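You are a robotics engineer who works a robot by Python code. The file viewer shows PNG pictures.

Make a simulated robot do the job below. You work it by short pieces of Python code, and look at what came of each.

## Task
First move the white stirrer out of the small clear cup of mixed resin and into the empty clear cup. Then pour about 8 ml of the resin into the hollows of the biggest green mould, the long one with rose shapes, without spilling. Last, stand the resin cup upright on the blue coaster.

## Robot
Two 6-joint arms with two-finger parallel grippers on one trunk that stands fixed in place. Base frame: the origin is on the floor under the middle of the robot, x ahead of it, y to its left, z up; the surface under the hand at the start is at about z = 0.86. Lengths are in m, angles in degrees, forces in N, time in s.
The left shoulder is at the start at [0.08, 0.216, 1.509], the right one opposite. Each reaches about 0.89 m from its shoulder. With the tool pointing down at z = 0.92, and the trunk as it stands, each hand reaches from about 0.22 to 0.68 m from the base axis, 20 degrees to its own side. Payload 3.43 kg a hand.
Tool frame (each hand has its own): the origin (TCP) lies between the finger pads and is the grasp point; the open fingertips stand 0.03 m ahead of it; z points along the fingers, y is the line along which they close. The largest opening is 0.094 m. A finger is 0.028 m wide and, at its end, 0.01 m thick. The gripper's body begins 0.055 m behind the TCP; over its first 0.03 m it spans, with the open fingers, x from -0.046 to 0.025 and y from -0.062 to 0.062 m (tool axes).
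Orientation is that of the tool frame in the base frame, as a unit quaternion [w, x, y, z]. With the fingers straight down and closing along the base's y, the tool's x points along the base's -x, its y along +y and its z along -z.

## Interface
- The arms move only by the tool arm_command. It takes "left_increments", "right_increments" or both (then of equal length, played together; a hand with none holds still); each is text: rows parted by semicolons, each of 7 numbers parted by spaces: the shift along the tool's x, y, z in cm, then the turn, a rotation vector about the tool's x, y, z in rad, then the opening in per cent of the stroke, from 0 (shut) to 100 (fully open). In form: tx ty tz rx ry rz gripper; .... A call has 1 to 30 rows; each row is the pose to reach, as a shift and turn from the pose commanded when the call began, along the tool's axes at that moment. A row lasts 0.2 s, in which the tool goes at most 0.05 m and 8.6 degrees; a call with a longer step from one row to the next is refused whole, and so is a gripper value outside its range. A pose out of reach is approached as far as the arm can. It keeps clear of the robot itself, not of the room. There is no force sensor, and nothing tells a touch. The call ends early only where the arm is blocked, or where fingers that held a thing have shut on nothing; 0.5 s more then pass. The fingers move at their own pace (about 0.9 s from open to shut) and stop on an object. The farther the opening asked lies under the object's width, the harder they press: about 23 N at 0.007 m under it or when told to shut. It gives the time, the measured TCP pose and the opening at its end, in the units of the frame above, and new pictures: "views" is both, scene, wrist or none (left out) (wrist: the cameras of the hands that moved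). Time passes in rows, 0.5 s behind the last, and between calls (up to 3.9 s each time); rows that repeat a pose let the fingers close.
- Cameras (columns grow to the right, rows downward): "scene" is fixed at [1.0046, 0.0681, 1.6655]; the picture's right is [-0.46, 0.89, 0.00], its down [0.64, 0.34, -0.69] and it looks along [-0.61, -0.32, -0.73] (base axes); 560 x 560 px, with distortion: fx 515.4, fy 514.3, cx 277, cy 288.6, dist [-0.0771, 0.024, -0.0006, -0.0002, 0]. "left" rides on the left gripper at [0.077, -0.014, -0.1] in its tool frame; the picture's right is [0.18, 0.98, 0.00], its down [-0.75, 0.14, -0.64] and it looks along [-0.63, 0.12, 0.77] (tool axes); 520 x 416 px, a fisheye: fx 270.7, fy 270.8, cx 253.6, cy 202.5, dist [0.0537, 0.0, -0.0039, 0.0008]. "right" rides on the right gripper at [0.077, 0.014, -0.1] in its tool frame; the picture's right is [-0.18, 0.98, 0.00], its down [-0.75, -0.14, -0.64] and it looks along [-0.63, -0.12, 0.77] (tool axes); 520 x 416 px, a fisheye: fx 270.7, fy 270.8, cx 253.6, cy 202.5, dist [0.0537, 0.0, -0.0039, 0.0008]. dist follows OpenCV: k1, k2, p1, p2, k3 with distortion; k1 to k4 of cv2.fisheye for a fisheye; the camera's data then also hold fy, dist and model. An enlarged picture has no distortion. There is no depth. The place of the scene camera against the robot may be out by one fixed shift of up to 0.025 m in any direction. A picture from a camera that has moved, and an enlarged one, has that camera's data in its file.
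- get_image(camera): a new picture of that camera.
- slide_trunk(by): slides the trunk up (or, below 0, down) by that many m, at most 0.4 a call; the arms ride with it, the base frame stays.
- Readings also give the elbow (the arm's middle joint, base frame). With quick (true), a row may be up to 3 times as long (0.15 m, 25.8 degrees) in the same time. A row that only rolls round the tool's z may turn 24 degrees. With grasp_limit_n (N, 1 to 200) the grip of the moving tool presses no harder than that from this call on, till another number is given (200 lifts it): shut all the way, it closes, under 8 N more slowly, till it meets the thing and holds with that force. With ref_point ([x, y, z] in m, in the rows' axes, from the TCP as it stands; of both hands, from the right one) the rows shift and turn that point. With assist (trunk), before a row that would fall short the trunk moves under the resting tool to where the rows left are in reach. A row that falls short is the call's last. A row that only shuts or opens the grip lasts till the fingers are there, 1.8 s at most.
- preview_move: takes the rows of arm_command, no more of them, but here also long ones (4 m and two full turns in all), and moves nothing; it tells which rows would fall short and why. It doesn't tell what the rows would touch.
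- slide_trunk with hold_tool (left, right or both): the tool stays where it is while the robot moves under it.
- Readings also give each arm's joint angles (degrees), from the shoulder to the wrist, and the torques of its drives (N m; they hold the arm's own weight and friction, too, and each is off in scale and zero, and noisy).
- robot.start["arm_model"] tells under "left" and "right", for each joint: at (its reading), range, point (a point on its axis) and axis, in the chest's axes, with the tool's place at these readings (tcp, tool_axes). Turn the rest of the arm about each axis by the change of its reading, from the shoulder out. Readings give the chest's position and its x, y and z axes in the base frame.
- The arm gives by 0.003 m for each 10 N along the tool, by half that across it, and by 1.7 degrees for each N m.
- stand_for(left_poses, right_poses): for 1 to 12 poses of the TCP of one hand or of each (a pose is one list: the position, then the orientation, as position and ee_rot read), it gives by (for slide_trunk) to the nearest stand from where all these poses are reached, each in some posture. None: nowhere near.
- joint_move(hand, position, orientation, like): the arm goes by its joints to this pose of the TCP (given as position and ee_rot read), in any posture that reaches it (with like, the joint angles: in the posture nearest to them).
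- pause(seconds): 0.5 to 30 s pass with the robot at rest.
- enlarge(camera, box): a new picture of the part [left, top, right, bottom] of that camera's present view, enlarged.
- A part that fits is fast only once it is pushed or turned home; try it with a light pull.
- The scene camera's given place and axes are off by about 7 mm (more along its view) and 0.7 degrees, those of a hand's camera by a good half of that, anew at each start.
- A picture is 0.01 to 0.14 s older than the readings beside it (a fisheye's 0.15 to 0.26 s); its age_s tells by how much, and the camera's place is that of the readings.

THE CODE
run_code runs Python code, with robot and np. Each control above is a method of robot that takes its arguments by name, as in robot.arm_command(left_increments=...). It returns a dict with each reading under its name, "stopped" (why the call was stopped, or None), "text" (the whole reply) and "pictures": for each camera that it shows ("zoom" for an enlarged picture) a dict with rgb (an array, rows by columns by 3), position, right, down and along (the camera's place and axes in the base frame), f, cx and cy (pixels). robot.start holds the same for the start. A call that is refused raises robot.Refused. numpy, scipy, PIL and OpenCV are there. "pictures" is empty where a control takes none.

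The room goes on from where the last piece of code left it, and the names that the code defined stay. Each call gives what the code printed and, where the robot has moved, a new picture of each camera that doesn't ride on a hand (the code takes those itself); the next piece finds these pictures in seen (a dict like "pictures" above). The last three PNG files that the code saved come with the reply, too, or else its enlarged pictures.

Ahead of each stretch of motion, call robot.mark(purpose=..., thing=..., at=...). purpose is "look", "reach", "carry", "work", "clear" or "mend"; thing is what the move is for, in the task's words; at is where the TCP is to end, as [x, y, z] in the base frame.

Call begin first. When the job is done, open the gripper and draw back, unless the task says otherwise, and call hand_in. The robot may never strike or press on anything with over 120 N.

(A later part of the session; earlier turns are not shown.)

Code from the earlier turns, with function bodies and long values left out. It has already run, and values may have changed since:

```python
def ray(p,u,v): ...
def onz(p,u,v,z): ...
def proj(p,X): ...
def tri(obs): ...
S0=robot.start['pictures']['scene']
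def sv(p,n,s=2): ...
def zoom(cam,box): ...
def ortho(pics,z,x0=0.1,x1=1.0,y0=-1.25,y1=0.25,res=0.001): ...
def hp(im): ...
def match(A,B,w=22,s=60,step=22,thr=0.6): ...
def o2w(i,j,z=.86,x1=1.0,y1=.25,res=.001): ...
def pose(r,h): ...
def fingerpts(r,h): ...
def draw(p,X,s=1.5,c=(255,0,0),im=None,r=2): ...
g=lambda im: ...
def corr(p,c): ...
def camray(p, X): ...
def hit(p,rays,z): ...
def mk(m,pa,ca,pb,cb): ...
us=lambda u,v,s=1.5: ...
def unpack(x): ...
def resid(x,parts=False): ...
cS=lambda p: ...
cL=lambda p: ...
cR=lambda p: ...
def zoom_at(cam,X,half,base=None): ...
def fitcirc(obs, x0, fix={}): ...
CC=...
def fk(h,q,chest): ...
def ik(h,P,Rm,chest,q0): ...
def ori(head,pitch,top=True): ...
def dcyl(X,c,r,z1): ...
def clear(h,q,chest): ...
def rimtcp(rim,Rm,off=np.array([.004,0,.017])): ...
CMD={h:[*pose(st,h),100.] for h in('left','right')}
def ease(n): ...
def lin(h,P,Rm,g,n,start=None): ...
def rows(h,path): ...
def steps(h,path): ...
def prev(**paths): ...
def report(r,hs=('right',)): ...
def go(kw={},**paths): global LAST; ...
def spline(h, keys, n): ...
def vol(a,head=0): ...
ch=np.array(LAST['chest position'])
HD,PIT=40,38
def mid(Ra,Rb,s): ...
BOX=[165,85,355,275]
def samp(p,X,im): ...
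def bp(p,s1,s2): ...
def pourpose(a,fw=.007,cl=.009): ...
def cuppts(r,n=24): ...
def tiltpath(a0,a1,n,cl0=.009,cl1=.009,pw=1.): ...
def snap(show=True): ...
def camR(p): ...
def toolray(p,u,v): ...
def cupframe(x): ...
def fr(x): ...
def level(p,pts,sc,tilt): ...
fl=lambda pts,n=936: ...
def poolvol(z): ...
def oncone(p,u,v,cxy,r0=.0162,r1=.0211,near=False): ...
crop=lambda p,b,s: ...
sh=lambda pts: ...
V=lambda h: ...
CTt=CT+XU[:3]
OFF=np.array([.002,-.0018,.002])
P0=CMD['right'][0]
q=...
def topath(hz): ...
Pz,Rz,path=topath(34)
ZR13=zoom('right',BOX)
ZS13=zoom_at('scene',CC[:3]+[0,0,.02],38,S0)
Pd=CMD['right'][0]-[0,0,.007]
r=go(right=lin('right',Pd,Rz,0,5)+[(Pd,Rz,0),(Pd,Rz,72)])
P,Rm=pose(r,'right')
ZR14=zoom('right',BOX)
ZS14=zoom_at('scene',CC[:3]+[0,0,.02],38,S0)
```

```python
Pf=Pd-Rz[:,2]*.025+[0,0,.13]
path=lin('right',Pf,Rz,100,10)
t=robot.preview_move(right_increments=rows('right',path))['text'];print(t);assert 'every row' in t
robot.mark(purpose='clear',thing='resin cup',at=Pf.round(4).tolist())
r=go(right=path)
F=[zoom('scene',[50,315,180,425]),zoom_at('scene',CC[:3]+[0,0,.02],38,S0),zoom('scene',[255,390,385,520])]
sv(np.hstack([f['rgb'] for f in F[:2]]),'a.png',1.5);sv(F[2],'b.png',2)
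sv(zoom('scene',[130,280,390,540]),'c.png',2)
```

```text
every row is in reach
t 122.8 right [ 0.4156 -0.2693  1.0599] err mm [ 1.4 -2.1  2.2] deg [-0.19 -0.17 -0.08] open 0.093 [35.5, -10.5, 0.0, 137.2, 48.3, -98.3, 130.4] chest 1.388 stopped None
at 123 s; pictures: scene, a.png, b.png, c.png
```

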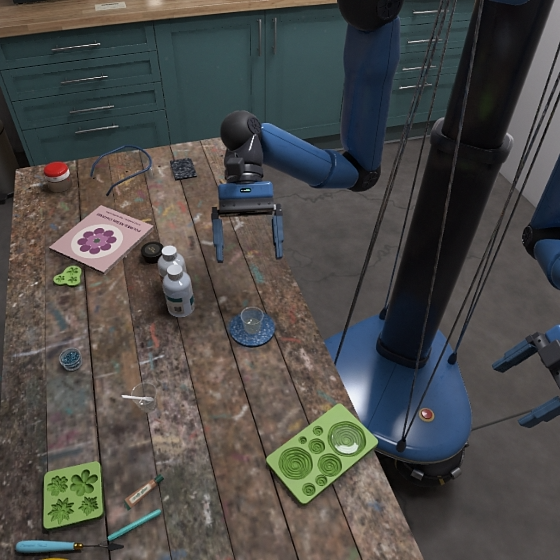

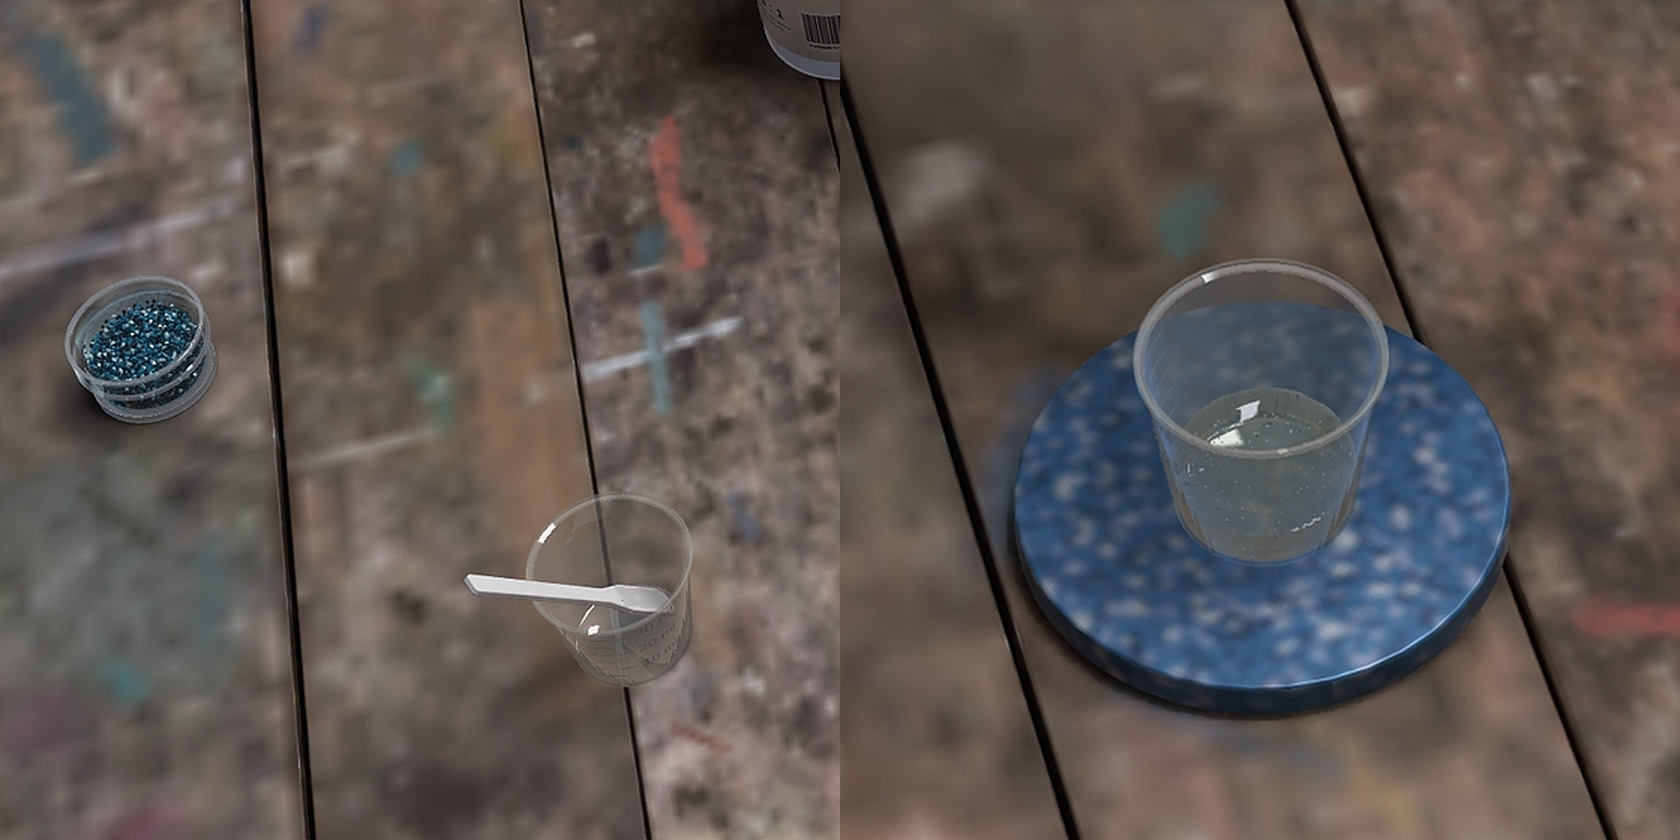

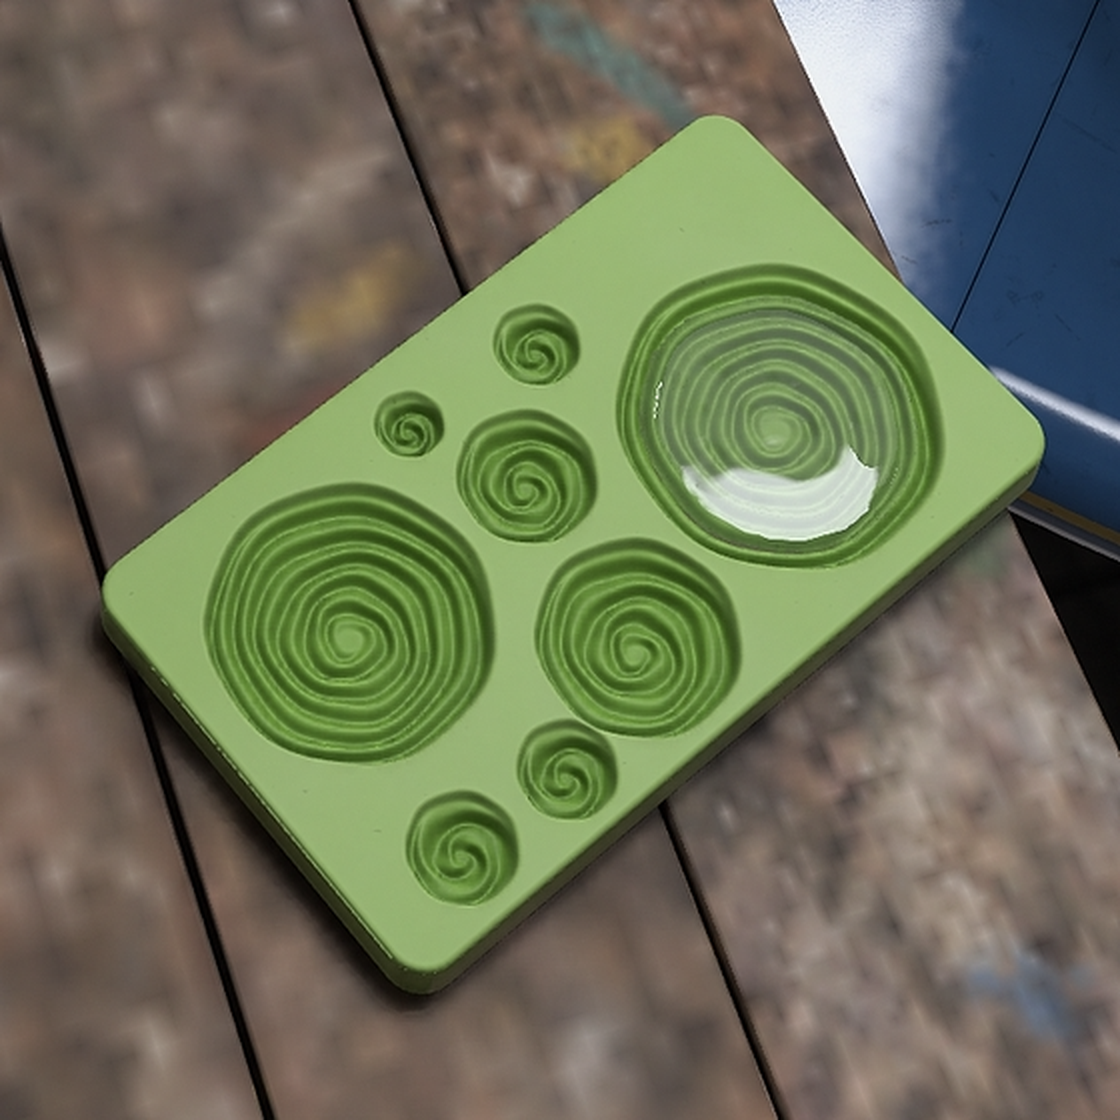

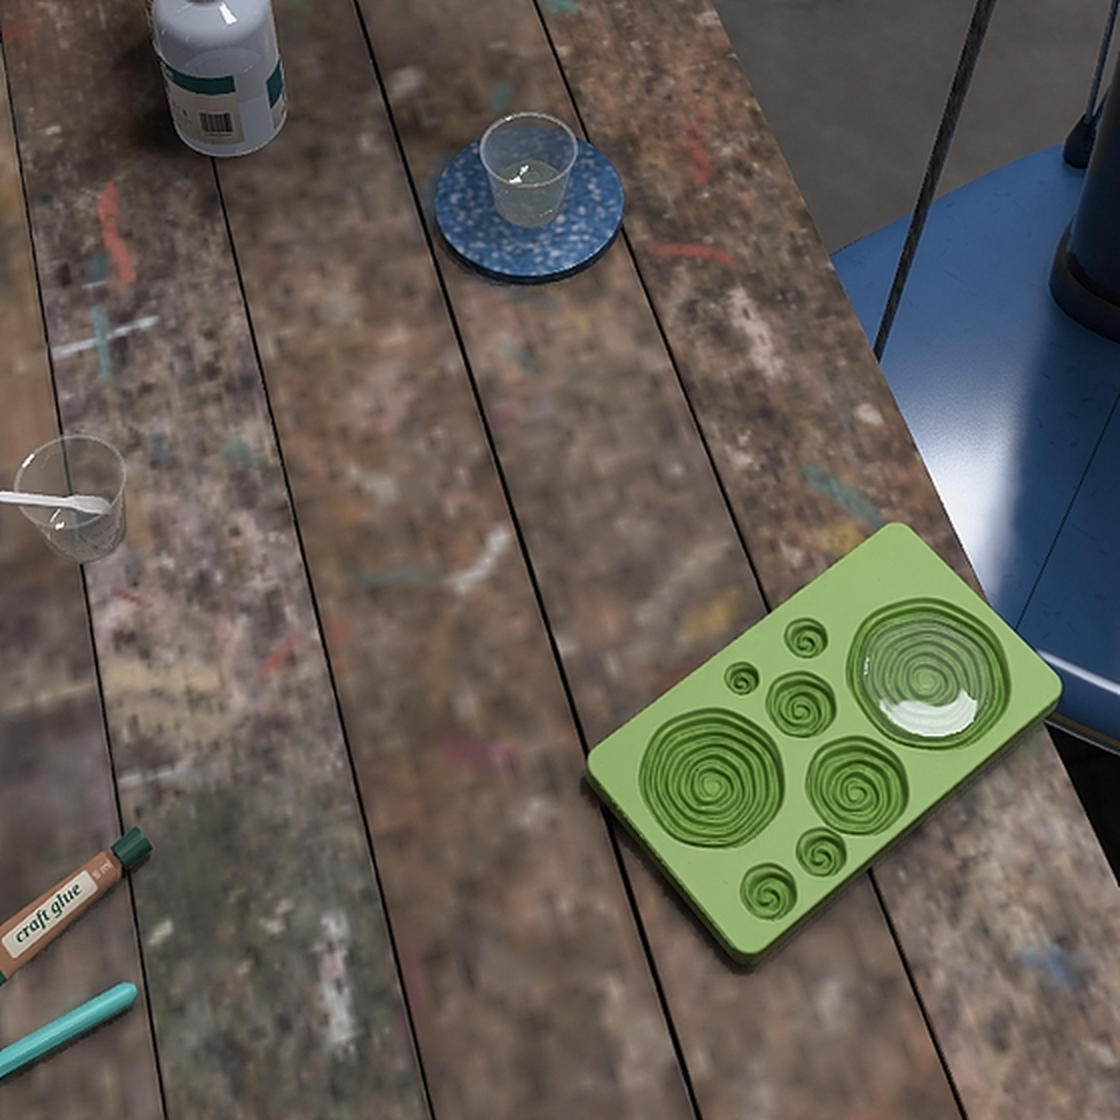

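Request:
hand_in()

```text
Handed in.
```

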